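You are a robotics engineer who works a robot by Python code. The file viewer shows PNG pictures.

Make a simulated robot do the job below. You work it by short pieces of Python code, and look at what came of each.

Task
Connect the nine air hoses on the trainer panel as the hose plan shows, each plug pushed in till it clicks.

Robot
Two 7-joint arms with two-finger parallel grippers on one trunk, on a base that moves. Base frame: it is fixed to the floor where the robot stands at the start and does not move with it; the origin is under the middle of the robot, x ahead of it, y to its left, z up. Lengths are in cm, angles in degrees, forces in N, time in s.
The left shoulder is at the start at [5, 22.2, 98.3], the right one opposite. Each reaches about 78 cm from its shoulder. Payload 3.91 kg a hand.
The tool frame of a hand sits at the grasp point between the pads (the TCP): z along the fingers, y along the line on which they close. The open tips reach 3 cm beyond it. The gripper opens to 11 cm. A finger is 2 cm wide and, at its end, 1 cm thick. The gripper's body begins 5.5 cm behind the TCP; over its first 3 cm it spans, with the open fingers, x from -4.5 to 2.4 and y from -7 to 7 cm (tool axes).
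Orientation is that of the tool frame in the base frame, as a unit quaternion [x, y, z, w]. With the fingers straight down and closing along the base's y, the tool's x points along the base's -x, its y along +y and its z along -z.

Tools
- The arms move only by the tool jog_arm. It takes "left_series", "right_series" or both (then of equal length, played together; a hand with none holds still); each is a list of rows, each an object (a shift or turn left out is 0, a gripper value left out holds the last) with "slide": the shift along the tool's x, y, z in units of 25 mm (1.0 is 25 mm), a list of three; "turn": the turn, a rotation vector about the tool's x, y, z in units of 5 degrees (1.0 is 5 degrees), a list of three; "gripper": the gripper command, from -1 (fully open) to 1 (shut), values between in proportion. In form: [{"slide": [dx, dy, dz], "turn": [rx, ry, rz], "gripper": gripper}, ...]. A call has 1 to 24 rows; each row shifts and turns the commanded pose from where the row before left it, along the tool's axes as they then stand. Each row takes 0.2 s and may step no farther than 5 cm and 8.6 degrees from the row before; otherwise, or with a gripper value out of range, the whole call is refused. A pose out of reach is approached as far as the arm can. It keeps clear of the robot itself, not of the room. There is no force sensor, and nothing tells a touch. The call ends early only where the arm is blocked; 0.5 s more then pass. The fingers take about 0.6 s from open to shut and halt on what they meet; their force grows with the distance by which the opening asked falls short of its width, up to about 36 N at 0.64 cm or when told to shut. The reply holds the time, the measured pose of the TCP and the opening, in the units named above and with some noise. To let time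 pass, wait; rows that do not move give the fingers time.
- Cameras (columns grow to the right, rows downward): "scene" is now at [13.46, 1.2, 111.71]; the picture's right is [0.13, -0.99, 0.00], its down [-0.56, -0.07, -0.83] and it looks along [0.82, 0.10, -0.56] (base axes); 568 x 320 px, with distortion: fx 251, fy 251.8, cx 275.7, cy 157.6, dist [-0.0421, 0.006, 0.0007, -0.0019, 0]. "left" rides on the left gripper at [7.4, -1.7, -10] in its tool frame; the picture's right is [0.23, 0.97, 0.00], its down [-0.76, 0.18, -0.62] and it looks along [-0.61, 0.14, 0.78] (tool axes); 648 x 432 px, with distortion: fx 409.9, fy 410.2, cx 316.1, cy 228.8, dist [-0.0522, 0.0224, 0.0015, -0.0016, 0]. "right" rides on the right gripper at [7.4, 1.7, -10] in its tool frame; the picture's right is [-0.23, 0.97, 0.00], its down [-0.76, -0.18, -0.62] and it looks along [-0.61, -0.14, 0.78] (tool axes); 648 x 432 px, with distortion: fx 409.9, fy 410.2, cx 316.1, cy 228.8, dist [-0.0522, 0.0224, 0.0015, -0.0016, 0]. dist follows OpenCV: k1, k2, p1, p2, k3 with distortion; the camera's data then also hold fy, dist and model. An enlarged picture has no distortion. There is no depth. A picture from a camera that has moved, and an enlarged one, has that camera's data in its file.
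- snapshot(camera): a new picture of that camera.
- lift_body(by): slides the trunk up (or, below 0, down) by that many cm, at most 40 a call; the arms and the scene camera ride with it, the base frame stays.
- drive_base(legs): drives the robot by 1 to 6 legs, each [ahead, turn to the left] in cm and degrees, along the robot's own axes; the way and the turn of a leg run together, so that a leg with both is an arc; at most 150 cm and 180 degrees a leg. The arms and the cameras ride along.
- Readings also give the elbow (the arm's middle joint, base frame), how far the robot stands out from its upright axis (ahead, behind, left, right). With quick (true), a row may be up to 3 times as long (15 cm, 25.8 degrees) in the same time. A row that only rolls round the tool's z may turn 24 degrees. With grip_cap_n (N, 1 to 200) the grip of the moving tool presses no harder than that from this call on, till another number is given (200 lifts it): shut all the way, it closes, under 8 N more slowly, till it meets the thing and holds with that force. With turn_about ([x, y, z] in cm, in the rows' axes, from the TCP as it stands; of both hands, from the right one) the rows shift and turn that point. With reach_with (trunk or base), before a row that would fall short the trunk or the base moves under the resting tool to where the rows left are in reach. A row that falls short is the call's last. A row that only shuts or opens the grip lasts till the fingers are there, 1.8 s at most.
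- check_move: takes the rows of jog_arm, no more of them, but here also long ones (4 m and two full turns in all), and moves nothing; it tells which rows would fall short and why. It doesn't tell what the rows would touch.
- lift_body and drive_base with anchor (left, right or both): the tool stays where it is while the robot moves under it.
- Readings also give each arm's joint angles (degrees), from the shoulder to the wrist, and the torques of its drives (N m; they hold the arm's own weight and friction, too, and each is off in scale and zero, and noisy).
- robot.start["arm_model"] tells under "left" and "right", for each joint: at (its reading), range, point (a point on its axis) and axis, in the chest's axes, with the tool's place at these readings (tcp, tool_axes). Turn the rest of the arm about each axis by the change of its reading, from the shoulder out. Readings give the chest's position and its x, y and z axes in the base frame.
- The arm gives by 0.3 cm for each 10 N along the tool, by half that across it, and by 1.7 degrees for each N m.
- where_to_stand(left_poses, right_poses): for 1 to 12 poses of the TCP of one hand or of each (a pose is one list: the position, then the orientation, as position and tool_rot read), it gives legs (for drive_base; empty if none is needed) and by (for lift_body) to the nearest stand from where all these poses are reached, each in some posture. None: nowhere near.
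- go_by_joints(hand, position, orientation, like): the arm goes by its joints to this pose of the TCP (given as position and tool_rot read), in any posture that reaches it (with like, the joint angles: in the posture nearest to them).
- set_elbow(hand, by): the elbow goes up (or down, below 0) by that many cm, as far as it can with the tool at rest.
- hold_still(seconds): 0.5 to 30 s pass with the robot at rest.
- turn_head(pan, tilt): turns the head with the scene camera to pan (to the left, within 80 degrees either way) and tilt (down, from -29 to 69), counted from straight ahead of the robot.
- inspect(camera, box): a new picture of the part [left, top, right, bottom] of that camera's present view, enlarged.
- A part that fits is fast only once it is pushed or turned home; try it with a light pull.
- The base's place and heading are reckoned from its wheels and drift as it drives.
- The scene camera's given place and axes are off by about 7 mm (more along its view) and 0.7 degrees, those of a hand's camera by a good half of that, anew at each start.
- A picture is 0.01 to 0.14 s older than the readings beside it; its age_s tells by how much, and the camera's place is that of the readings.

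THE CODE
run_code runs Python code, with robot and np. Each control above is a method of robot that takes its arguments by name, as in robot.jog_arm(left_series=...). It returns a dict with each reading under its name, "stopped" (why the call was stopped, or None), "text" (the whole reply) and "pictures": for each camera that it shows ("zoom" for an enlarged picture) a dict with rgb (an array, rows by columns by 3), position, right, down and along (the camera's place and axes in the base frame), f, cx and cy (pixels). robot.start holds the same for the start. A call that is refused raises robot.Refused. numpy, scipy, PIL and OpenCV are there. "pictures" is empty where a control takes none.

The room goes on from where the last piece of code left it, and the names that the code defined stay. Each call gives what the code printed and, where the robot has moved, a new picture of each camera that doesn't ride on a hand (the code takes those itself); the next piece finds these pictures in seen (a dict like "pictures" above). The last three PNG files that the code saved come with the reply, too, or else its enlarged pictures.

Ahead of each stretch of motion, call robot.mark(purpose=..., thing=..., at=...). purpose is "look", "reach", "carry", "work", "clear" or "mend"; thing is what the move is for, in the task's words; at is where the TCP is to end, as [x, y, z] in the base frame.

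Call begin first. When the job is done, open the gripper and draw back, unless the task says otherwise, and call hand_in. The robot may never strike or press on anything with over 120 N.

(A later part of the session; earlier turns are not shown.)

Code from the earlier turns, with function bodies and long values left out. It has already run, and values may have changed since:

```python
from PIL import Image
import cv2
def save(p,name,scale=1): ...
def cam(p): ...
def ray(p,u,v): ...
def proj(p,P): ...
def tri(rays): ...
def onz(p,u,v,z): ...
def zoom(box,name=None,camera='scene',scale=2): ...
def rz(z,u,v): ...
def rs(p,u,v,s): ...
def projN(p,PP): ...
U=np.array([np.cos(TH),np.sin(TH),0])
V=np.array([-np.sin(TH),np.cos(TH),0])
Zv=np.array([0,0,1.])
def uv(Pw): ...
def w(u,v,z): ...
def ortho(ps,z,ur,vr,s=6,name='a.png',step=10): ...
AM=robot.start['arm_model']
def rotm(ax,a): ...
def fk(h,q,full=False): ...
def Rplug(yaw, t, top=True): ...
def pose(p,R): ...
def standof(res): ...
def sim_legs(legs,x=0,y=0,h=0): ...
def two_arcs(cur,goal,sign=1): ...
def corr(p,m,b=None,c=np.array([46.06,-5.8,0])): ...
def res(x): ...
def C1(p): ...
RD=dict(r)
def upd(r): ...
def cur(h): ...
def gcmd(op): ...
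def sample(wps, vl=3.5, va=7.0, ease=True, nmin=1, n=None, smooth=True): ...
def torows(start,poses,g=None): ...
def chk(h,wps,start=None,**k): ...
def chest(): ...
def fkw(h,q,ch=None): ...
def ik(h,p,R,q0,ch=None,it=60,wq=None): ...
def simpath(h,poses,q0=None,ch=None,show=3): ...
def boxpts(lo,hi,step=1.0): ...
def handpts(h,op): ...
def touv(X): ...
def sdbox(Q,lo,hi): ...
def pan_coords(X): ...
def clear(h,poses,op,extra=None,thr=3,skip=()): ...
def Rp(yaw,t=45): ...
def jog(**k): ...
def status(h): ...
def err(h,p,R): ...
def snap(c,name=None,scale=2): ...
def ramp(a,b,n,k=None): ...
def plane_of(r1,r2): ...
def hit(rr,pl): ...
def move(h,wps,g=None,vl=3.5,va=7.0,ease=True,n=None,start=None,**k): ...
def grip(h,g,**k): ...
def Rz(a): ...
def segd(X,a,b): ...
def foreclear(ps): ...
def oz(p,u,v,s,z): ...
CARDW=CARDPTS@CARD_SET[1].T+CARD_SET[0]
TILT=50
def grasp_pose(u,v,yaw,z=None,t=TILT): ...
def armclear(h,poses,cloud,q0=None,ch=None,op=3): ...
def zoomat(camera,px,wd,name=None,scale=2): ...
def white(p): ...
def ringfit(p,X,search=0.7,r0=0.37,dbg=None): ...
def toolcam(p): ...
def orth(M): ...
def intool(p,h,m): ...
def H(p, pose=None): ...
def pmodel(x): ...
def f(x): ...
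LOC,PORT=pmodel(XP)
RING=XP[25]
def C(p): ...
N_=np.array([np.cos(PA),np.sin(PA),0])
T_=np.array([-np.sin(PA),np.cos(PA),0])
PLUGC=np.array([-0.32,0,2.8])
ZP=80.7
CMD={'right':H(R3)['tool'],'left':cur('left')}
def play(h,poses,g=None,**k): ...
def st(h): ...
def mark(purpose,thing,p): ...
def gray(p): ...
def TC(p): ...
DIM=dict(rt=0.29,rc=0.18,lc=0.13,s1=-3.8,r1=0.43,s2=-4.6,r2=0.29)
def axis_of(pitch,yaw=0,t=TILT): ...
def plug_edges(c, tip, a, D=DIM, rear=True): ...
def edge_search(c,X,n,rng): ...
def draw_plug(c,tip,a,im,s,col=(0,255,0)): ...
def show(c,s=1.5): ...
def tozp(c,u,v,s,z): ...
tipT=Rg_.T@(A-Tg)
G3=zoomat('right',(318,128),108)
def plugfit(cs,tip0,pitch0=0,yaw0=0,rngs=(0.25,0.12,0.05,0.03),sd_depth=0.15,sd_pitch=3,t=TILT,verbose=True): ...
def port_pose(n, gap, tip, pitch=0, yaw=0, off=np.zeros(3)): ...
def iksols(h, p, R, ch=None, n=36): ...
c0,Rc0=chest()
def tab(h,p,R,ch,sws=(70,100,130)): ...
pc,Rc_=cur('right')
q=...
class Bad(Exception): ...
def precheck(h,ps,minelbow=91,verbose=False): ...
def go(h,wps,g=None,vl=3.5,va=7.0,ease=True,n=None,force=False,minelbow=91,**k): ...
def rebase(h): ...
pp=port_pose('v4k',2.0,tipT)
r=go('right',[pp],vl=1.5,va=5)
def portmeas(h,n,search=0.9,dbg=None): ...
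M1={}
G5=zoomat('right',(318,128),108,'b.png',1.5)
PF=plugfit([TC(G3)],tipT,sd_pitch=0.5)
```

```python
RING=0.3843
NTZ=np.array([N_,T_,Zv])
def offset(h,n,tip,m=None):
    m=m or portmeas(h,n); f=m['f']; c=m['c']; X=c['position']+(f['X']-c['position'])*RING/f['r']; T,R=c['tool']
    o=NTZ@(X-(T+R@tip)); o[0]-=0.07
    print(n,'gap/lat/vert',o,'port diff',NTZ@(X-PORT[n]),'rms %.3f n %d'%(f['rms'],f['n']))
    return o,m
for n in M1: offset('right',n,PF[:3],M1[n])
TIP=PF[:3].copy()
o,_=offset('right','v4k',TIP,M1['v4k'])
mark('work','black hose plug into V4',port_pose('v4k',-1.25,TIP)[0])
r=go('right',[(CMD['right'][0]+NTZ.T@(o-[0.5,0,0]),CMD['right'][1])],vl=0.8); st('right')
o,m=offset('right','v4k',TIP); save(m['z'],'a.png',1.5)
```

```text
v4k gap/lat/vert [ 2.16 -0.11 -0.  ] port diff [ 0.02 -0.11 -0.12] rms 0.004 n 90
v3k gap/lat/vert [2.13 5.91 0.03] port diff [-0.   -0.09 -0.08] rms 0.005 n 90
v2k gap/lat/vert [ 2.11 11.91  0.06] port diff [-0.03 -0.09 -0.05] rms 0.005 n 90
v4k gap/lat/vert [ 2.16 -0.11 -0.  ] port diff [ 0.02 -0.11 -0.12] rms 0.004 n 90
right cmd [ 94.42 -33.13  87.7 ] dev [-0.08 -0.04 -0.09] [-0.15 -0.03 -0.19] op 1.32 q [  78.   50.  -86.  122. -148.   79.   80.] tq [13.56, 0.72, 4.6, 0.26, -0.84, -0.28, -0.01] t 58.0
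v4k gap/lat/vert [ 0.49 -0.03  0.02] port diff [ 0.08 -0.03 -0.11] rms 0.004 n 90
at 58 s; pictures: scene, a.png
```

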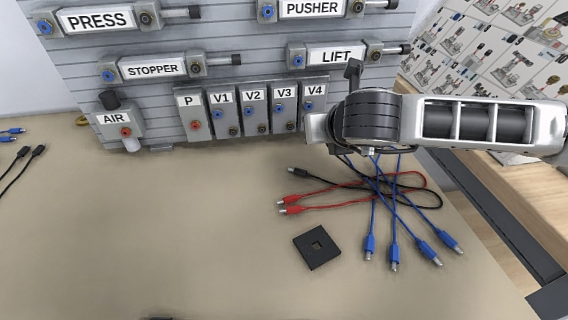

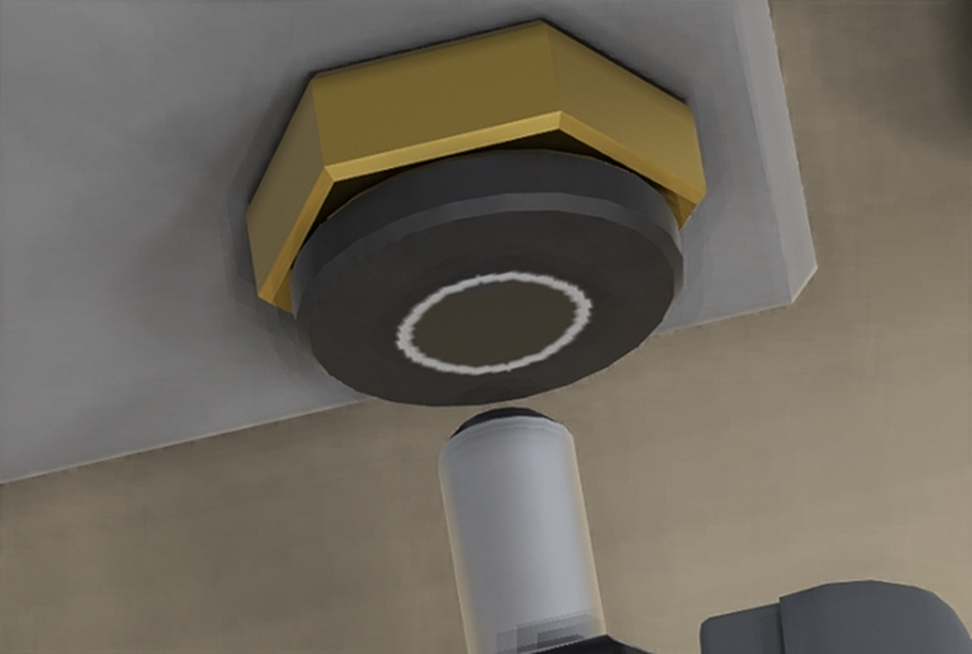

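```python
def push(h,d,lat=0,vert=0,vl=0.4,**k): return go(h,[(CMD[h][0]+d*N_+lat*T_+vert*Zv,CMD[h][1])],vl=vl,ease=False,**k)
def force(h,tq0,tq=None):
    q=RD[h+'_joint angles']; T,Rt,pts,axs=fkw(h,q); tip=T+Rt@np.array([0.5,0,4]); J=np.cross(axs,(tip-pts)/100)
    d=np.array(tq if tq is not None else RD[h+'_joint torques'])-np.array(tq0); wts=np.array([1,1,1.5,1.5,4,4,4])
    return NTZ@np.linalg.lstsq(J*wts[:,None],d*wts,rcond=None)[0]
tq0=RD['right_joint torques']
r=push('right',1.0,-0.03,0.02); st('right'); print('F',force('right',tq0))
z=zoomat('right',(316,122),108,'a.png',1.5)
```

```text
right cmd [ 95.42 -33.2   87.72] dev [-0.49  0.   -0.14] [-0.16 -0.91 -0.29] op 1.32 q [  78.   49.  -86.  120. -147.   78.   79.] tq [17.2, 1.01, 6.05, -3.72, -2.88, -1.03, -0.03] t 59.0
F [16.53  1.45 -1.29]
at 59 s; pictures: scene, a.png
```

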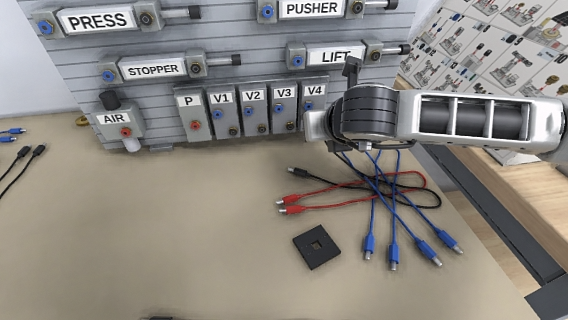

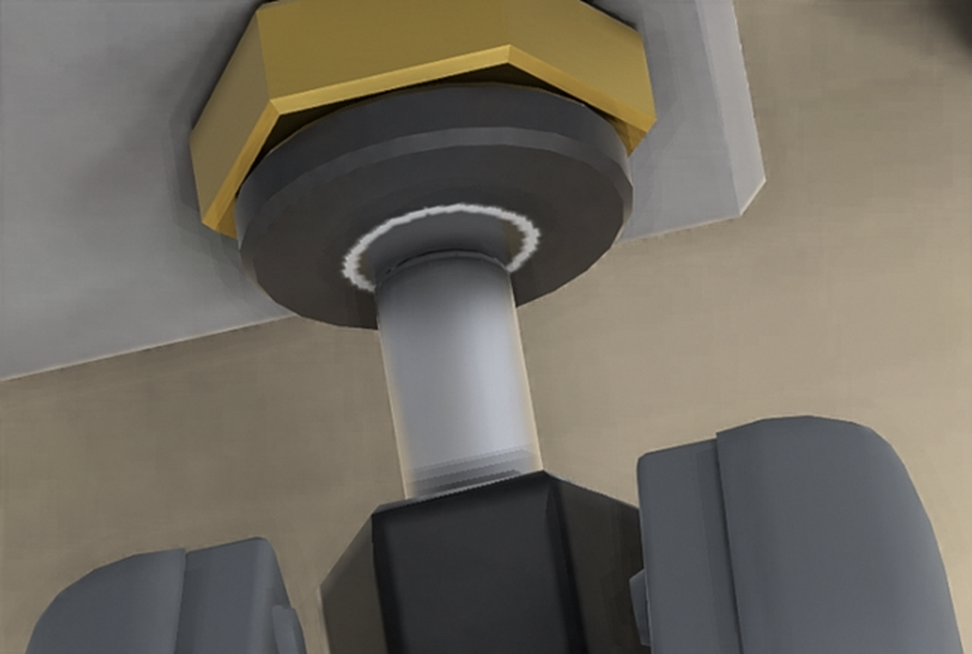

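```python
o,m=offset('right','v4k',TIP)
o3,m3=offset('right','v3k',TIP)
c=TC(z); im=show(c); draw_plug(c,TIP,axis_of(0),im,1.5)
hz=H(z); T,R=hz['tool']
f=ringfit(hz,m['X'],search=0.5,r0=0.385); cx_=f['X']
# tip end if it lies in the port's plane
Xp=hz['position']+(f['X']-hz['position'])*RING/f['r']
tipend=T+R@(TIP+0.07*axis_of(0)); d=tipend-hz['position']; Xt=hit((hz['position'],d/np.linalg.norm(d)),(N_,N_@Xp)); print('tip in port plane rel. centre',NTZ@(Xt-Xp),'r',f['r'],f['n'])
for th in np.linspace(0,6.28,40):
    q=(proj(hz,Xp+0.385*(np.cos(th)*T_+np.sin(th)*Zv))+.5)*1.5-.5; cv2.circle(im,(int(q[0]),int(q[1])),1,(255,0,0),-1)
Image.fromarray(im).save('a.png')
```

```text
v4k gap/lat/vert [-0.04 -0.03  0.21] port diff [-0.01 -0.1   0.03] rms 0.005 n 65
v3k gap/lat/vert [-0.04  5.98  0.19] port diff [-0.01 -0.09  0.01] rms 0.005 n 90
tip in port plane rel. centre [-0.    0.02 -0.12] r 0.3842748628485151 65
at 59 s; pictures: a.png
```

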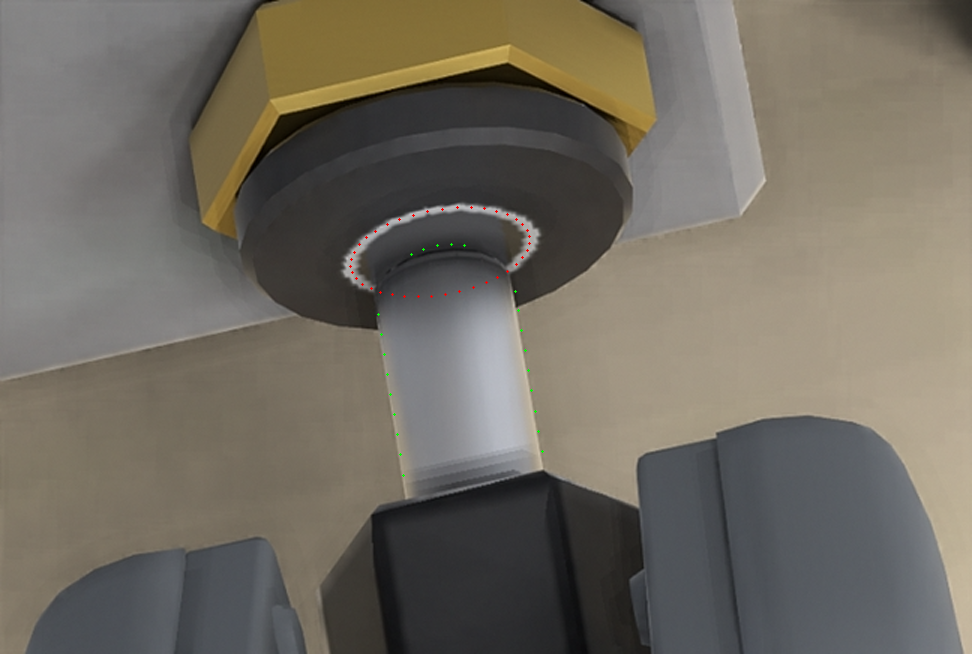

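```python
r=push('right',0,0,0.2,vl=0.1); st('right'); print('F',force('right',tq0))
o3,m3=offset('right','v3k',TIP)
z=zoomat('right',(316,122),108,'a.png',1.5)
```

```text
right cmd [ 95.42 -33.2   87.92] dev [-0.49  0.02 -0.33] [-0.31 -0.92 -0.23] op 1.32 q [  78.   49.  -86.  120. -147.   78.   79.] tq [17.98, 0.55, 6.46, -2.54, -2.87, -1.18, -0.05] t 59.8
F [13.45  2.08  1.18]
v3k gap/lat/vert [-0.02  6.    0.15] port diff [ 0.11 -0.08 -0.09] rms 0.005 n 90
at 60 s; pictures: scene, a.png
```

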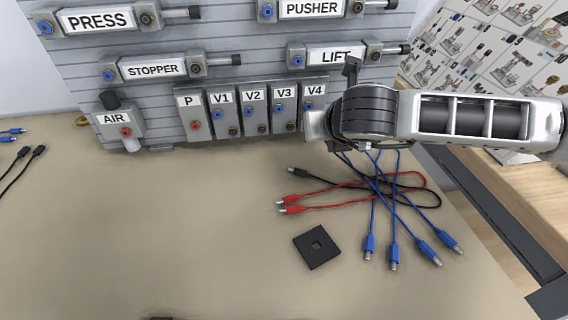

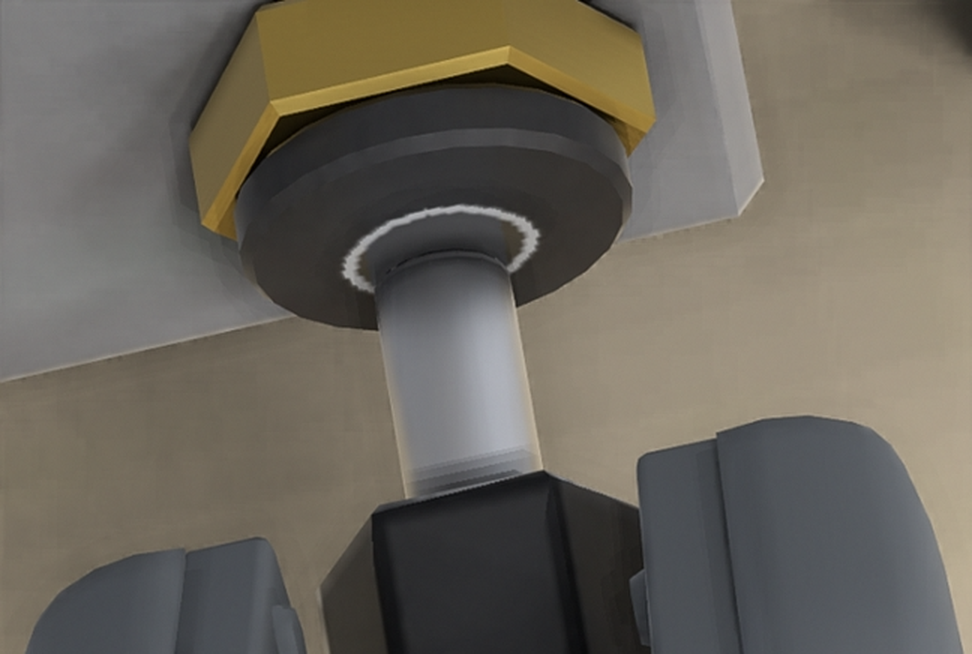

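```python
r=push('right',-0.65,0,-0.1,vl=0.35); st('right'); print('F',force('right',tq0))
o,m=offset('right','v4k',TIP); o3,m3=offset('right','v3k',TIP)
z=zoomat('right',(316,122),108,'a.png',1.5)
```

```text
right cmd [ 94.77 -33.17  87.82] dev [-0.03  0.18 -0.28] [-0.1  -0.14 -0.29] op 1.32 q [  79.   50.  -87.  122. -148.   78.   80.] tq [14.21, 1.22, 4.54, 0.26, -0.72, -0.2, -0.02] t 60.6
F [-0.92 -0.53  0.45]
v4k gap/lat/vert [ 0.15 -0.02 -0.02] port diff [ 0.05 -0.05 -0.07] rms 0.005 n 69
v3k gap/lat/vert [ 0.15  6.02 -0.03] port diff [ 0.04 -0.02 -0.08] rms 0.005 n 90
at 61 s; pictures: scene, a.png
```

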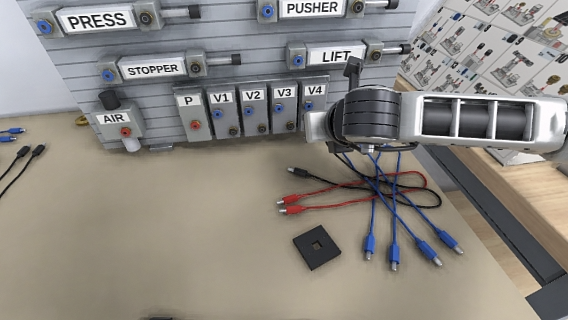

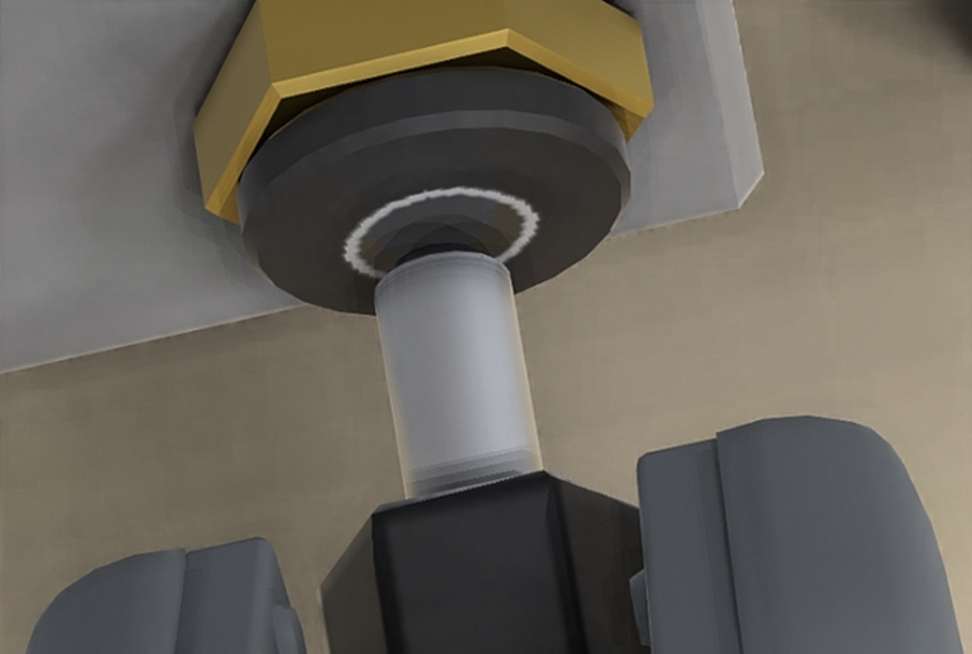

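```python
tq0=RD['right_joint torques']; ims=[]
for d,vv in ((0.15,0.08),(0.2,0),(0.25,0)):
    r=push('right',d,0,vv,vl=0.15); print('F',force('right',tq0),err('right',*CMD['right']))
    o3,m3=offset('right','v3k',TIP)
    z=zoomat('right',(316,122),108); ims.append(show(z)[0:560,150:750])
Image.fromarray(np.hstack(ims)).save('a.png')
```

```text
F [0.61 0.37 0.05] (array([-0.02,  0.07, -0.08]), array([-0.04, -0.12, -0.14]))
v3k gap/lat/vert [-0.05  5.97 -0.09] port diff [ 0.09 -0.    0.01] rms 0.005 n 90
F [ 1.66  1.24 -0.65] (array([-0.15,  0.03, -0.16]), array([-0.15, -0.18, -0.18]))
v3k gap/lat/vert [-0.18  6.03 -0.05] port diff [-0.02 -0.04 -0.03] rms 0.005 n 90
F [ 4.94  2.57 -0.84] (array([-0.27,  0.01, -0.12]), array([-0.29, -0.29, -0.12]))
v3k gap/lat/vert [-0.34  6.05 -0.11] port diff [-0.01 -0.01 -0.06] rms 0.005 n 90
at 63 s; pictures: scene, a.png
```

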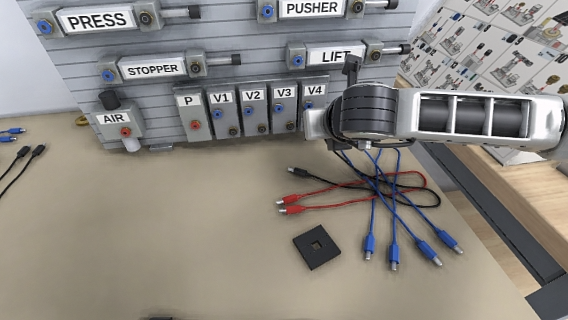

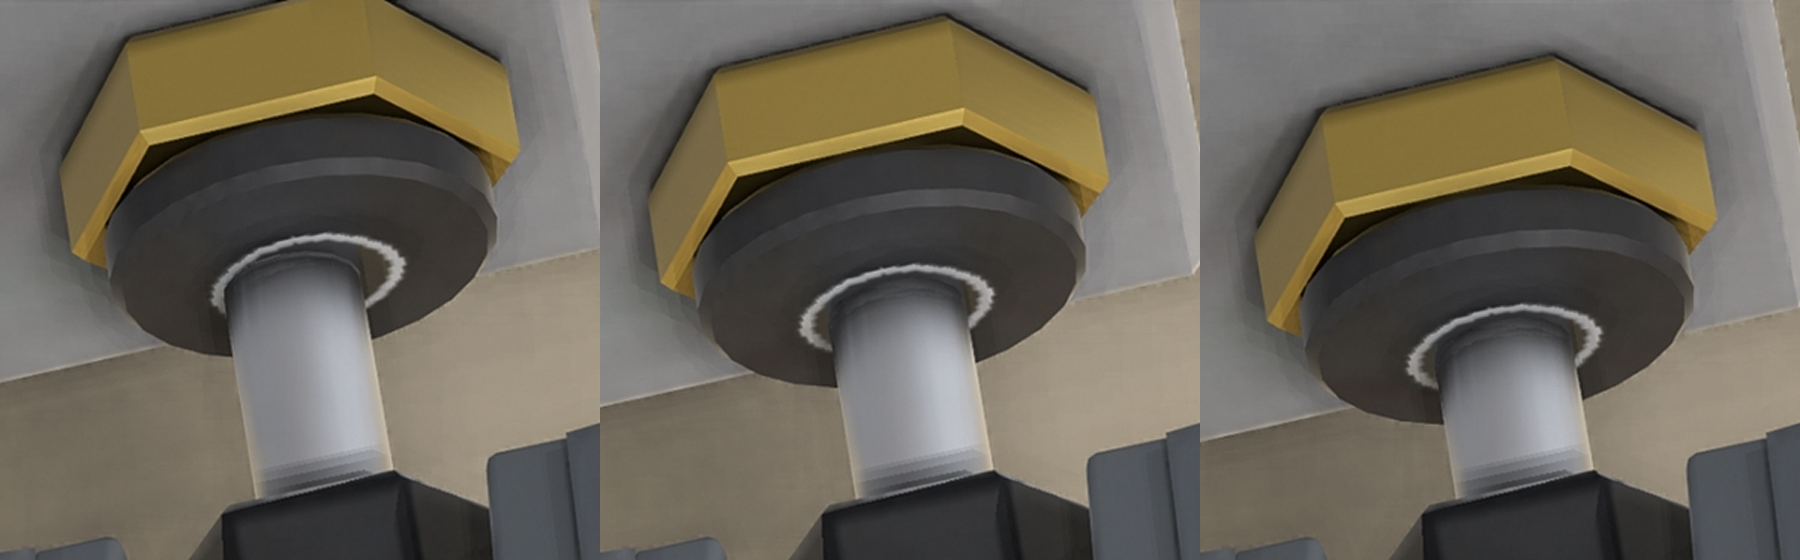

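```python
ims=[]
for d in (0.5,0.45,0.4):
    r=push('right',d,0,0,vl=0.25); F=force('right',tq0); print('F',F,err('right',*CMD['right']))
    o3,m3=offset('right','v3k',TIP)
    z=zoomat('right',(316,122),108); ims.append(show(z)[0:650,150:750])
    if F[0]>28: break
Image.fromarray(np.hstack(ims)).save('a.png')
```

```text
F [ 9.02  2.75 -1.38] (array([-0.33,  0.12, -0.07]), array([-0.24, -0.44, -0.21]))
v3k gap/lat/vert [-0.72  6.03 -0.08] port diff [ 0.   -0.04 -0.02] rms 0.005 n 90
F [15.27  4.62 -2.11] (array([-0.61,  0.16, -0.01]), array([-0.48, -0.71, -0.18]))
v3k gap/lat/vert [-0.85  6.06 -0.14] port diff [ 0.04 -0.   -0.07] rms 0.005 n 90
F [16.5   5.32 -2.5 ] (array([-0.68,  0.12, -0.16]), array([-0.48, -0.71, -0.18]))
v3k gap/lat/vert [-1.27  6.04 -0.09] port diff [-0.02 -0.01 -0.08] rms 0.005 n 90
at 66 s; pictures: scene, a.png
```

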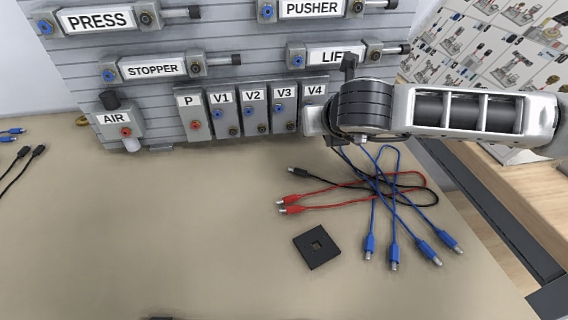

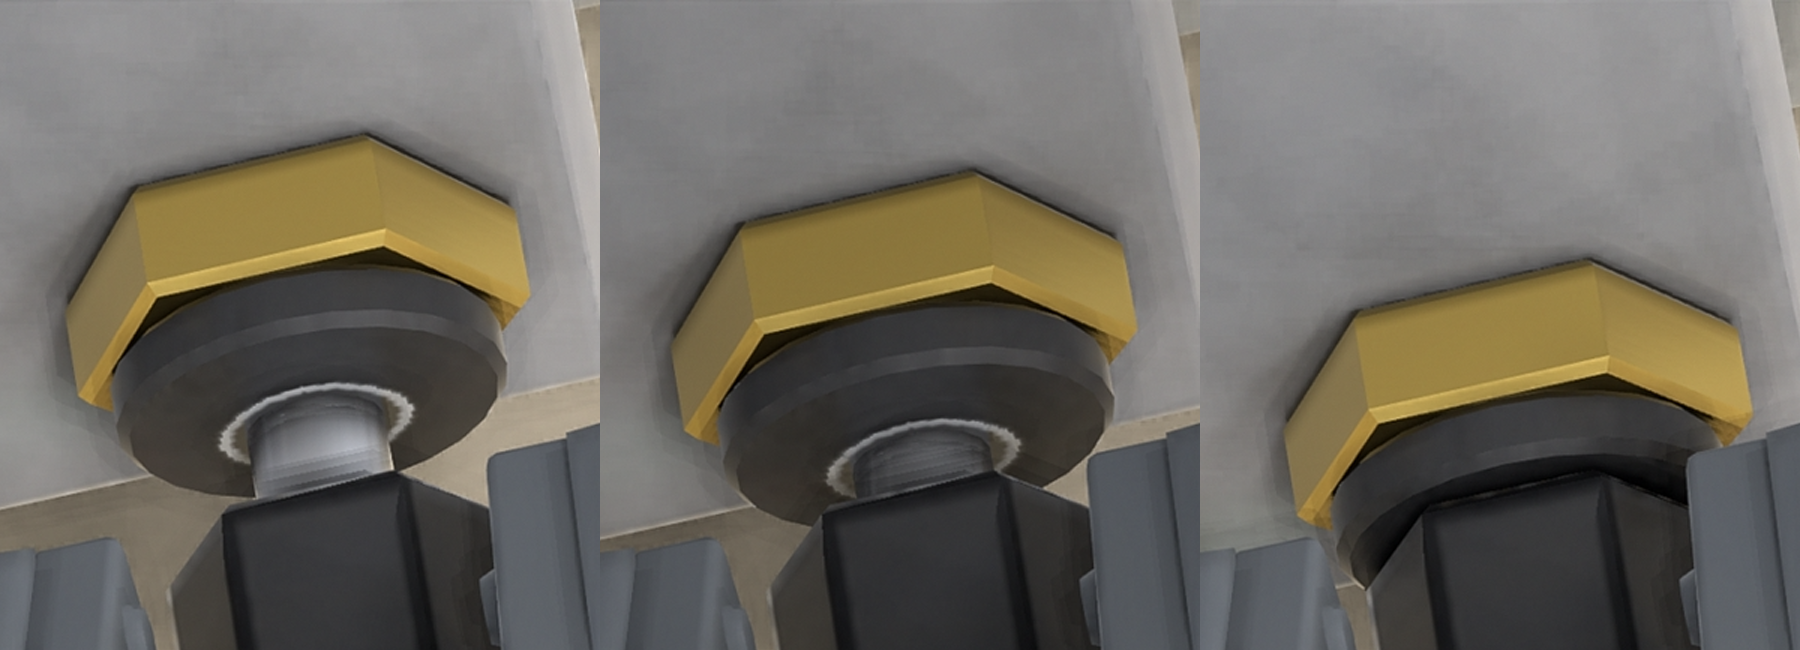

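```python
r=push('right',0.2,vl=0.25); print('F',force('right',tq0)); o3,m3=offset('right','v3k',TIP); ims=[show(zoomat('right',(316,122),108))[100:650,150:750]]
r=push('right',-1.05,vl=0.5); print('F',force('right',tq0),err('right',*CMD['right'])); o3,m3=offset('right','v3k',TIP); ims.append(show(zoomat('right',(316,122),108))[100:650,150:750])
Image.fromarray(np.hstack(ims)).save('a.png')
```

```text
F [21.63  4.34 -2.8 ]
v3k gap/lat/vert [-1.28  6.04 -0.11] port diff [-0.02  0.02 -0.12] rms 0.004 n 90
F [-5.68  0.31  2.14] (array([ 0.14,  0.06, -0.21]), array([-0.26, -0.04, -0.24]))
v3k gap/lat/vert [-1.25  6.08 -0.16] port diff [-0.01  0.02 -0.24] rms 0.004 n 90
at 67 s; pictures: scene, a.png
```

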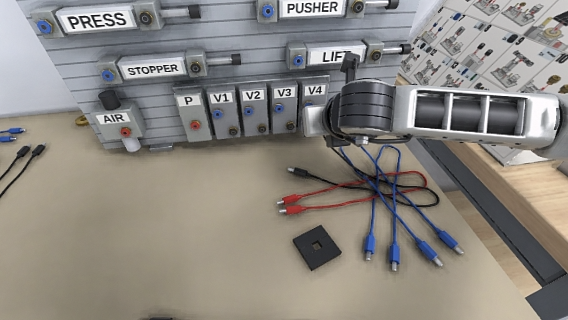

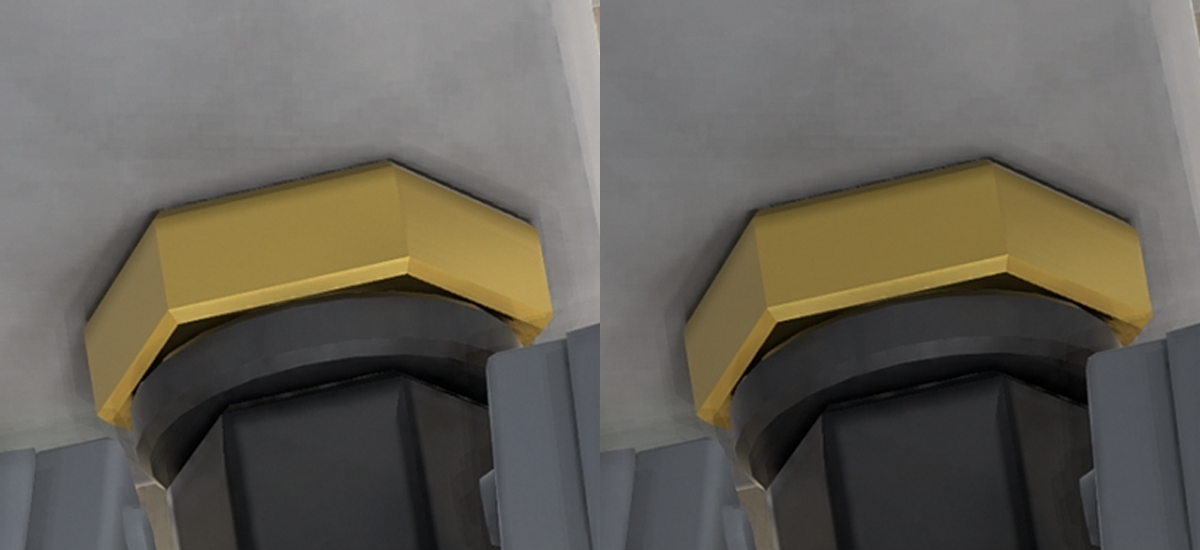

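```python
DONE=['v4k']
def Ryaw_path(y0,y1,n): return [Rp(y) for y in np.linspace(y0,y1,n)]
def Rq(yaw,t=TILT): return Rp(yaw,t)
def plugat(u,v,z,yaw,t=TILT): return grasp_pose(u,v,yaw,z,t)
def retreat(h,d=3.5,up=1.0):
    p,R=CMD[h]; return (p-d*R[:,2]+up*Zv,R)
gB1=grasp_pose(71.0,-42.3,193,ZP)
way=[retreat('right'),plugat(86,-30,93,45),plugat(78,-32,93,110),plugat(72.5,-39,90,165),(gB1[0]+5*Zv,gB1[1])]
ps=sample([CMD['right']]+way+[gB1]); o=simpath('right',ps); precheck('right',ps,verbose=True)
print(clear('right',ps,2.8)); print(armclear('right',ps,CARDW).min(0))
print([(int(a[0]),np.round(a[1]).astype(int).tolist(),uv(a[3]).round().tolist()) for a in iksols('right',*gB1) if a[1][5]>0])
```

```text
2 [  84.   57.  -83.  131. -138.   76.   72.] err 0.00 elbow [ 67. -61. 103.] wrist [ 77. -34. 105.]
5 [  87.   68.  -80.  136. -122.   59.   50.] err 0.00 elbow [ 62. -65. 104.] wrist [ 74. -39. 107.]
8 [ 87.  75. -80. 135. -97.  47.  16.] err 0.02 elbow [ 59. -66. 104.] wrist [ 75. -42. 107.]
11 [ 85.  77. -78. 128. -68.  49. -24.] err 0.00 elbow [ 58. -66. 104.] wrist [ 77. -45. 107.]
14 [ 83.  74. -76. 119. -50.  63. -53.] err 0.00 elbow [ 59. -66. 104.] wrist [ 80. -47. 107.]
17 [ 83.  69. -75. 111. -43.  80. -71.] err 0.00 elbow [ 61. -65. 103.] wrist [ 84. -47. 107.]
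20 [ 82.  64. -76. 105. -41.  96. -85.] err 0.00 elbow [ 64. -64. 103.] wrist [ 87. -47. 107.]
23 [ 81.  60. -77. 102. -44. 110. -99.] err 0.00 elbow [ 66. -62. 102.] wrist [ 88. -45. 105.]
26 [  94.   56.  -97.  103.  -47.  115. -120.] err 0.00 elbow [ 67. -61. 105.] wrist [ 88. -42. 103.]
29 [  98.   51. -110.  106.  -56.  114. -137.] err 0.00 elbow [ 69. -60. 106.] wrist [ 87. -39.  99.]
31 [  93.   50. -112.  103.  -61.  109. -139.] err 0.00 elbow [ 69. -59. 105.] wrist [ 87. -39.  95.]
2 [  84.   57.  -83.  131. -138.   76.   72.] err 0.00 elbow [ 67. -61. 103.] wrist [ 77. -34. 105.]
5 [  87.   68.  -80.  136. -122.   59.   50.] err 0.00 elbow [ 62. -65. 104.] wrist [ 74. -39. 107.]
8 [ 87.  75. -80. 135. -97.  47.  16.] err 0.02 elbow [ 59. -66. 104.] wrist [ 75. -42. 107.]
11 [ 85.  77. -78. 128. -68.  49. -24.] err 0.00 elbow [ 58. -66. 104.] wrist [ 77. -45. 107.]
14 [ 83.  74. -76. 119. -50.  63. -53.] err 0.00 elbow [ 59. -66. 104.] wrist [ 80. -47. 107.]
17 [ 83.  69. -75. 111. -43.  80. -71.] err 0.00 elbow [ 61. -65. 103.] wrist [ 84. -47. 107.]
20 [ 82.  64. -76. 105. -41.  96. -85.] err 0.00 elbow [ 64. -64. 103.] wrist [ 87. -47. 107.]
23 [ 81.  60. -77. 102. -44. 110. -99.] err 0.00 elbow [ 66. -62. 102.] wrist [ 88. -45. 105.]
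26 [  94.   56.  -97.  103.  -47.  115. -120.] err 0.00 elbow [ 67. -61. 105.] wrist [ 88. -42. 103.]
29 [  98.   51. -110.  106.  -56.  114. -137.] err 0.00 elbow [ 69. -60. 106.] wrist [ 87. -39.  99.]
31 [  93.   50. -112.  103.  -61.  109. -139.] err 0.00 elbow [ 69. -59. 105.] wrist [ 87. -39.  95.]
precheck right n 32 err 0.02 margins [70. 70. 35.  7. 19.  0. 33.] elbow z 101 every row is in reach
{('finger', 'valves'): (1.6, 0), ('finger', 'table'): (0.1, 31), ('body', 'table'): (2.9, 31)}
[13.6 13.6 13.1]
[(100, [88, 51, -105, 103, -63, 112, -137], [69.0, -60.0, 103.0]), (110, [99, 48, -120, 103, -58, 105, -142], [70.0, -59.0, 107.0]), (120, [108, 43, -133, 103, -53, 99, -146], [71.0, -57.0, 110.0]), (130, [115, 38, -144, 103, -47, 93, -151], [72.0, -55.0, 113.0]), (130, [-65, 142, 36, 103, -47, 93, -151], [72.0, -55.0, 113.0])]
at 67 s; pictures: scene
```

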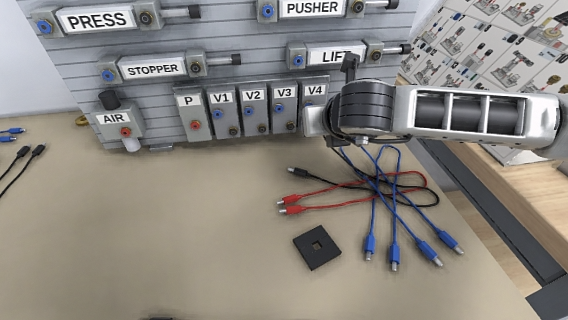

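```python
ZA=80.6
def patch(c,u,v,z=ZA,half=4.5,stp=0.04):
    g=np.arange(half,-half-1e-6,-stp); UU,VV=np.meshgrid(u+g,v+g,indexing='ij')
    a,b=projN(c,UU[...,None]*U+VV[...,None]*V+z*Zv)
    im=cv2.remap(c['rgb'].astype(np.uint8),a.astype(np.float32),b.astype(np.float32),cv2.INTER_LINEAR,borderValue=(160,150,130))
    return im,UU,VV
def colmap(im,col):
    f=im.astype(float); R_,G_,B_=f[...,0],f[...,1],f[...,2]
    if col=='b': return np.clip((B_-R_)/(B_+20)/0.35-0.4,0,1)
    if col=='r': return np.clip((R_-G_)/(R_+20)/0.3-0.6,0,1)
    return np.clip((75-f.max(2))/20,0,1)
def plugmask(c,u,v,yaw,UU,VV,z=ZA,grow=0.0):
    d=np.array([np.cos(np.radians(yaw)),np.sin(np.radians(yaw))]); a=d[0]*U+d[1]*V; e=np.cross(Zv,a); X0=w(u,v,z)
    th=np.linspace(0,2*np.pi,16,endpoint=False); m=np.zeros(UU.shape,np.uint8); stp=UU[0,0]-UU[1,0]
    for s0,r0,s1,r1 in ((1.3,0.7,-1.3,0.7),(-1.3,0.46,-2.2,0.32)):
        P_=np.vstack([X0+(s+np.sign(s)*grow)*a+(r+grow)*(np.outer(np.cos(th),e)+np.outer(np.sin(th),Zv)) for s,r in((s0,r0),(s1,r1))])
        D=P_-c['position']; Q=touv(c['position']+D*((z-c['position'][2])/D[:,2])[:,None])
        px=np.column_stack([(VV[0,0]-Q[:,1])/stp,(UU[0,0]-Q[:,0])/stp])
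        cv2.fillConvexPoly(m,cv2.convexHull((px*16).astype(np.int32)),1,shift=4)
    return m
def findplug(c,col,u,v,yaw,z=ZA,dy=30,rad=1.6,dbg=None):
    im,UU,VV=patch(c,u,v,z); L=colmap(im,col).astype(np.float32); best=None; n0=len(UU)//2; stp=0.04; k=80
    def tryy(y):
        m=plugmask(c,u,v,y,UU,VV,z).astype(np.float32); mo=plugmask(c,u,v,y,UU,VV,z,0.25).astype(np.float32)-m
        K=(m-mo)[n0-k:n0+k+1,n0-k:n0+k+1]/m.sum(); sc=cv2.filter2D(L,-1,K); sc[np.hypot(UU-u,VV-v)>rad]=-9
        i=np.unravel_index(sc.argmax(),sc.shape); return sc[i],UU[i],VV[i],y
    best=max(tryy(y) for y in np.arange(yaw-dy,yaw+dy+1,4)); best=max(tryy(y) for y in np.arange(best[3]-3,best[3]+3.1,1))
    if dbg is not None:
        m=plugmask(c,best[1],best[2],best[3],UU,VV,z); im=im.copy(); cv2.drawContours(im,cv2.findContours(m,cv2.RETR_EXTERNAL,cv2.CHAIN_APPROX_NONE)[0],-1,(0,255,0),1); dbg.append(im)
    return np.array([best[1],best[2],best[3]]),float(best[0])
def scenefind(col,u,v,yaw,dbg=None,z=ZA,**k):
    c=C(snap('scene')); zc=C(zoomat('scene',proj(c,w(u,v,z)),94)); return findplug(zc,col,u,v,yaw,z,dbg=dbg,**k)
dbg=[]
for col,u,v,y in (('b',71.3,-42,193),('b',71.9,-46.3,192),('b',71.6,-37,148),('b',73.8,-34,148),('r',84.6,-24,97),('r',82.5,-24,90),('k',90.9,-27.4,56)):
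    print(col,scenefind(col,u,v,y,dbg))
Image.fromarray(np.hstack(dbg)).save('a.png')
c=C(snap('scene'))
for n in ('p','v1k','v2b','v3k','air','stop_k','lift_b'):
    z=zoomat('scene',proj(c,PORT[n]),94); f=ringfit(C(z),PORT[n]); print(n,NTZ@(f['X']-PORT[n]),'%.3f'%f['r'])
```

```text
b (array([ 71.12, -42.18, 196.  ]), 0.8630049824714661)
b (array([ 72.04, -46.44, 198.  ]), 0.843923807144165)
b (array([ 71.58, -36.94, 150.  ]), 0.838661789894104)
b (array([ 73.82, -34.06, 149.  ]), 0.8351269364356995)
r (array([ 84.7 , -24.06,  98.  ]), 0.8559173345565796)
r (array([ 82.44, -24.1 ,  86.  ]), 0.8824707865715027)
k (array([ 90.72, -27.46,  54.  ]), 0.7137765288352966)
p [ 0.   -0.02 -0.01] 0.386
v1k [ 0.   -0.01 -0.03] 0.385
v2b [ 0.   -0.   -0.03] 0.386
v3k [ 0.   -0.01 -0.02] 0.385
air [ 0.   -0.02 -0.06] 0.386
stop_k [ 0.   -0.01  0.06] 0.387
lift_b [ 0.   -0.03  0.05] 0.387
at 67 s; pictures: a.png
```

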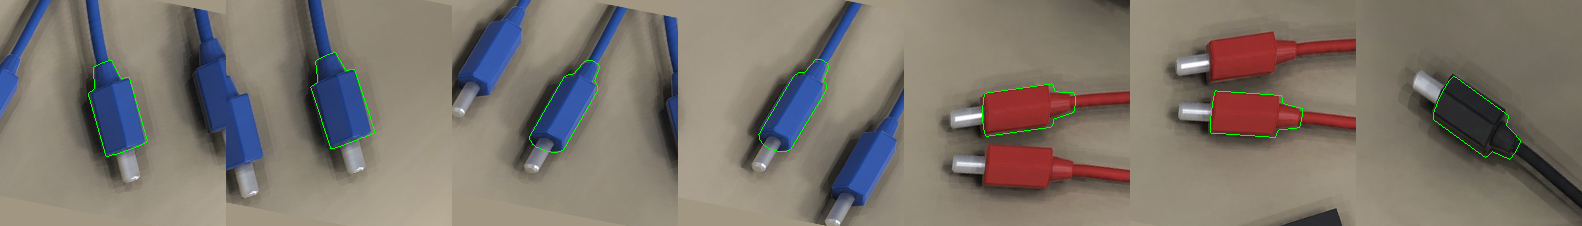

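```python
def release(h,thing,op=2.7):
    mark('clear',thing,retreat(h)[0]); r=grip(h,gcmd(op)); return r
def handfind(h,col,u,v,yaw,name=None,**k):
    c=H(snap(h)); z=H(zoomat(h,proj(c,w(u,v,ZA)),230)); dbg=[]
    res=findplug(z,col,u,v,yaw,dbg=dbg,**k)
    if name:
        im=show(z,1.0); d=cv2.resize(dbg[0],(432,432)); Image.fromarray(np.hstack([im,d])).save(name)
    return res
gB1=grasp_pose(71.12,-42.18,187,ZP)
way=[retreat('right'),plugat(86,-30,92,45),plugat(78,-32,91,110),plugat(72.5,-39,88,165),(gB1[0]+3*Zv,gB1[1]),gB1]
release('right','black hose plug in V4')
mark('reach','blue hose plug',gB1[0])
r=go('right',way,g=gcmd(2.9)); st('right')
print(handfind('right','b',71.12,-42.18,192,'a.png'))
S9=snap('scene','c.png',2)
```

```text
right cmd [ 73.04 -41.94  82.74] dev [ 0.09  0.11 -0.01] [ 0.2   0.22 -0.12] op 2.92 q [  92.   52. -110.  102.  -59.  109. -136.] tq [12.61, 0.5, 3.28, -0.22, 0.36, -0.37, 0.02] t 75.1
Traceback (most recent call last):
  File "code57", line 14, in <module>
    print(handfind('right','b',71.12,-42.18,192,'a.png'))
          ~~~~~~~~^^^^^^^^^^^^^^^^^^^^^^^^^^^^^^^^^^^^^^
  File "code57", line 7, in handfind
    im=show(z,1.0); d=cv2.resize(dbg[0],(432,432)); Image.fromarray(np.hstack([im,d])).save(name)
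                                                                    ~~~~~~~~~^^^^^^^^
ValueError: all the input array dimensions except for the concatenation axis must match exactly, but along dimension 0, the array at index 0 has size 436 and the array at index 1 has size 432
at 75 s; pictures: scene, 238_zoom.png
```

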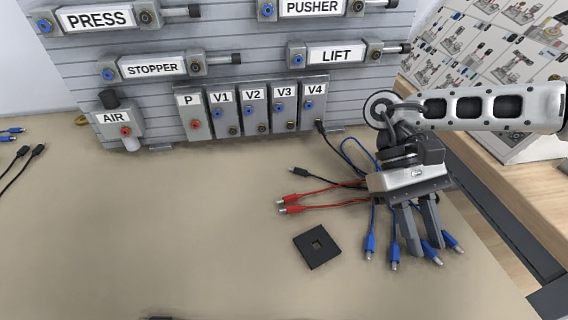

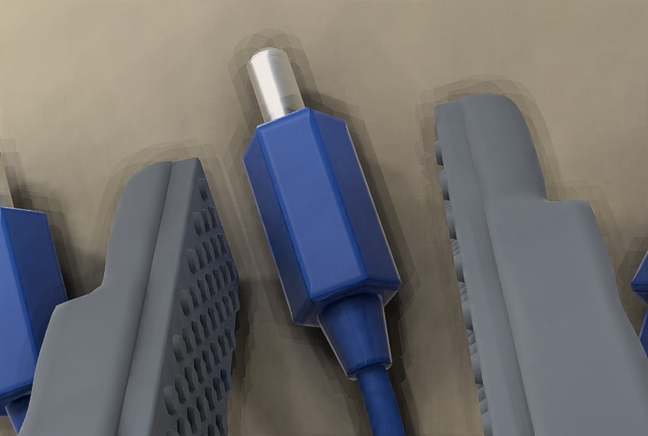

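```python
def handfind(h,col,u,v,yaw,name=None,**k):
    c=H(snap(h)); z=H(zoomat(h,proj(c,w(u,v,ZA)),230)); dbg=[]
    res=findplug(z,col,u,v,yaw,dbg=dbg,**k)
    if name:
        im=show(z,1.0); d=cv2.resize(dbg[0],(len(im),len(im))); Image.fromarray(np.hstack([im,d])).save(name)
    return res
HELD={}
LOSC={'right':0.10,'left':0.10}
def measure_held(h,col,name='b.png',t=TILT):
    c=H(snap(h)); T,R=c['tool']; Tz=(2*T[2]+CMD[h][0][2])/3
    pc=uv(T+R@PLUGC); a=R@axis_of(0,t=t); yaw=np.degrees(np.arctan2(a@V,a@U))
    z=zoomat(h,proj(c,T+R@PLUGC),230); hz=H(z); (u,v,y),sc=findplug(hz,col,pc[0],pc[1],yaw,dy=4,rad=1.2)
    d=np.cos(np.radians(yaw))*U+np.sin(np.radians(yaw))*V
    tipw=w(u,v,ZA)+2.5*d; tip0=R.T@(tipw-T); cp=TC(z)['position']; los=(tip0-cp)/np.linalg.norm(tip0-cp)
    # depth prior from the table height
    want=80.63-Tz; have=(R@tip0)[2]; tip0=tip0+los*(want-have)/(R@los)[2]
    box=proj(TC(snap(h)),tip0-0.6*axis_of(0,t=t)); G=zoomat(h,box,108); cg=TC(G)
    x=plugfit([cg],tip0,sd_pitch=0.5,rngs=(0.15,0.08,0.04,0.03),sd_depth=0.1,t=t)
    im=show(cg,1.0); draw_plug(cg,x[:3],axis_of(x[3],x[4],t),im,1.0)
    Image.fromarray(np.hstack([show(z,1.0),im])).save(name)
    print('prior',tip0,'z',T[2].round(2),CMD[h][0][2].round(2))
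    HELD[h]=dict(tip=x[:3]+LOSC[h]*los,prior=tip0+LOSC[h]*los,G=G,box=box,col=col,t=t,los=los); return x
print(handfind('right','b',71.12,-42.18,192))
r=grip('right',1); st('right')
x=measure_held('right','b')
```

```text
(array([ 71.14, -42.24, 196.  ]), 0.8246627449989319)
right cmd [ 73.04 -41.94  82.74] dev [ 0.14  0.12 -0.01] [ 0.24  0.36 -0.25] op 1.37 q [  92.   52. -110.  102.  -59.  109. -136.] tq [12.28, 0.22, 3.17, -0.03, 0.36, 0.12, 0.01] t 75.6
plug tip [1.51 0.06 5.04] pitch 0.0 yaw 1.4 depth shift -0.02 med res 0.13 outl 2 / 27
prior [ 1.51 -0.09  5.04] z 82.66 82.74
at 76 s; pictures: scene, b.png
```

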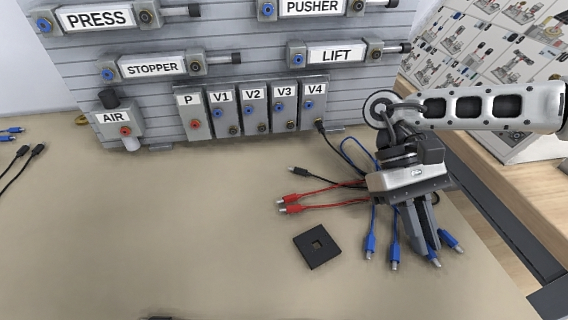

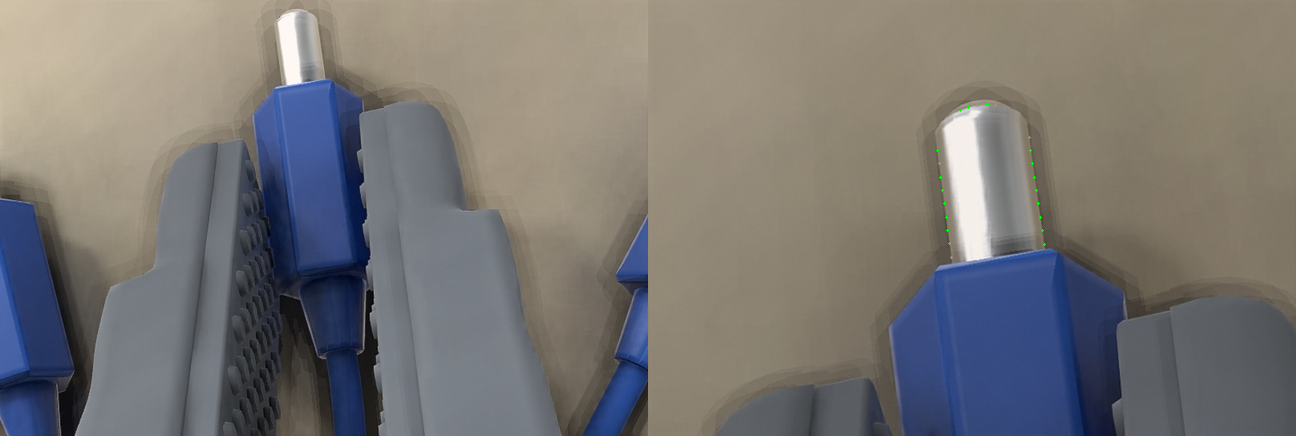

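```python
def slipcheck(h):
    Hd=HELD[h]; G=zoomat(h,Hd['box'],108); c=TC(G); a=axis_of(0,t=Hd['t'])
    q=proj(c,Hd['tip']-1.3*a+0.6*np.array([a[2],0,-a[0]])).round().astype(int)
    A=colmap(Hd['G']['rgb'],Hd['col']).astype(np.float32); B=colmap(G['rgb'],Hd['col']).astype(np.float32)
    if Hd['col']=='k': A=np.clip(Hd['G']['rgb'].max(2),0,70).astype(np.float32); B=np.clip(G['rgb'].max(2),0,70).astype(np.float32)
    x0,x1,y0,y1=q[0]-75,q[0]+75,q[1]-35,q[1]+35; m=25
    sc=cv2.matchTemplate(B[y0-m:y1+m,x0-m:x1+m],A[y0:y1,x0:x1],cv2.TM_CCOEFF_NORMED); i=np.unravel_index(sc.argmax(),sc.shape)
    print('slip px',i[1]-m,i[0]-m,'score %.2f'%sc.max()); return (i[1]-m,i[0]-m),G
def nutpatch(c,X,half=(1.3,0.75),stp=0.0125):
    a=np.arange(half[1],-half[1]-1e-6,-stp); b=np.arange(half[0],-half[0]-1e-6,-stp); A,B=np.meshgrid(a,b,indexing='ij')
    u,v=projN(c,X+(0.7+A)[...,None]*N_+B[...,None]*T_+0.91*Zv); f=c['rgb'].astype(np.float32)
    im=cv2.remap(f,u.astype(np.float32),v.astype(np.float32),cv2.INTER_LINEAR); return np.clip((im[...,0]-im[...,2])/(im[...,0]+15)/0.5,0,1)
def depth_in(h,n,m,guess):
    # gap (negative inside) from the brass nut's picture against the one taken before
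    tip=HELD[h]['tip']; c=H(snap(h)); T,R=c['tool']; X=T+R@tip+(guess+0.07)*N_
    z=zoomat(h,proj(c,X+0.1*N_),108); c=H(z)
    A=nutpatch(m['c'],m['X'],(1.05,0.45)); B=nutpatch(c,X,(1.45,1.25))
    sc=cv2.matchTemplate(B,A,cv2.TM_CCOEFF_NORMED); i=np.unravel_index(sc.argmax(),sc.shape)
    dn=((sc.shape[0]-1)/2-i[0])*0.0125; dt=((sc.shape[1]-1)/2-i[1])*0.0125
    return guess+dn,dt,float(sc.max()),z
INS={}
def at_port(h,n,name='a.png'):
    slipcheck(h); o,m=offset(h,n,HELD[h]['tip']); INS[h]=dict(n=n,o=o,m=m,start=CMD[h],tq=RD[h+'_joint torques'])
    if name: snap(h,name,1.5)
    return o
def ipose(h,gap,lat=0,vert=0):
    I=INS[h]; return (I['start'][0]+NTZ.T@(I['o']+[-gap,lat,vert]),I['start'][1])
def enter(h,hi=0.12,lat=0,vert=0):
    I=INS[h]; mark('work',HELD[h].get('name','plug')+' into '+I['n'],ipose(h,-1.27)[0])
    g0=I['o'][0]; n0=max(1,int(np.ceil((g0-0.2)/0.55)))
    a=ipose(h,0.2,lat,vert+hi); ps=[(CMD[h][0]+(a[0]-CMD[h][0])*f,a[1]) for f in (1-(1-np.arange(1,n0+1)/n0)**1.5)]
    ps+=[ipose(h,0.08,lat,vert+hi),ipose(h,-0.05,lat,vert+hi*0.6),ipose(h,-0.18,lat,vert+hi*0.2),ipose(h,-0.35,lat,vert),ipose(h,-0.6,lat,vert)]
    r=play(h,ps); F=force(h,I['tq']); g,dt,sc,z=depth_in(h,I['n'],I['m'],-0.3); I['lat'],I['vert']=lat,vert
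    print('enter: gap %.2f lat %.2f match %.2f F'%(g,dt,sc),F); return g,F,z
def home(h,to=-2.0):
    I=INS[h]; la,ve=I['lat'],I['vert']; ims=[]
    go(h,[ipose(h,to,la,ve)],vl=0.35,ease=False); F=force(h,I['tq']); g,dt,sc,z=depth_in(h,I['n'],I['m'],-1.2); ims.append(z)
    print('home: gap %.2f match %.2f F'%(g,sc),F)
    while g>-1.13 and F[0]<34 and to>-2.7:
        to-=0.3; go(h,[ipose(h,to,la,ve)],vl=0.3,ease=False); F=force(h,I['tq']); g,dt,sc,z=depth_in(h,I['n'],I['m'],-1.2); ims[0]=z
        print('more: gap %.2f match %.2f F'%(g,sc),F)
    if g>-1.13: return False,ims
    go(h,[ipose(h,g+0.35,la,ve)],vl=0.5,ease=False); F=force(h,I['tq']); g2,dt,sc,z=depth_in(h,I['n'],I['m'],-1.2); ims.append(z)
    print('pull: gap %.2f match %.2f F'%(g2,sc),F)
    return (g2-g<0.09),ims
def strip(zs,name): Image.fromarray(np.hstack([z['rgb'][:430,100:550] for z in zs]).astype(np.uint8)).save(name)
def insert(h,name='b.png',**k):
    g,F,z=enter(h,**k)
    if g>-0.2: save(z,name,1.5); print('NOT ENTERED'); return False
    ok,ims=home(h); strip([z]+ims,name); print('SEATED' if ok else 'NOT SEATED')
    if ok: DONE.append(INS[h]['n'])
    return ok
HELD['right']['name']='blue hose plug'
pp=port_pose('v1b',1.3,HELD['right']['tip'],off=-0.07*Zv)
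way=[(CMD['right'][0]+2.5*Zv,CMD['right'][1]),plugat(73,-38,87,160),plugat(77,-30,89.5,105),plugat(86,-19,90.5,42),pp]
mark('carry','blue hose plug to V1',pp[0])
r=go('right',way); st('right')
o=at_port('right','v1b')
```

```text
right cmd [ 93.93 -12.55  92.22] dev [ 0.02  0.16 -0.19] [-0.06  0.24 -0.16] op 1.36 q [ 104.    7. -104.  101. -129.   83.  104.] tq [16.13, 1.68, 4.22, -1.97, -0.97, 0.17, 0.01] t 82.6
slip px -2 7 score 0.99
v1b gap/lat/vert [ 1.3  -0.29  0.09] port diff [ 0.04 -0.04 -0.16] rms 0.005 n 90
at 83 s; pictures: scene, a.png
```

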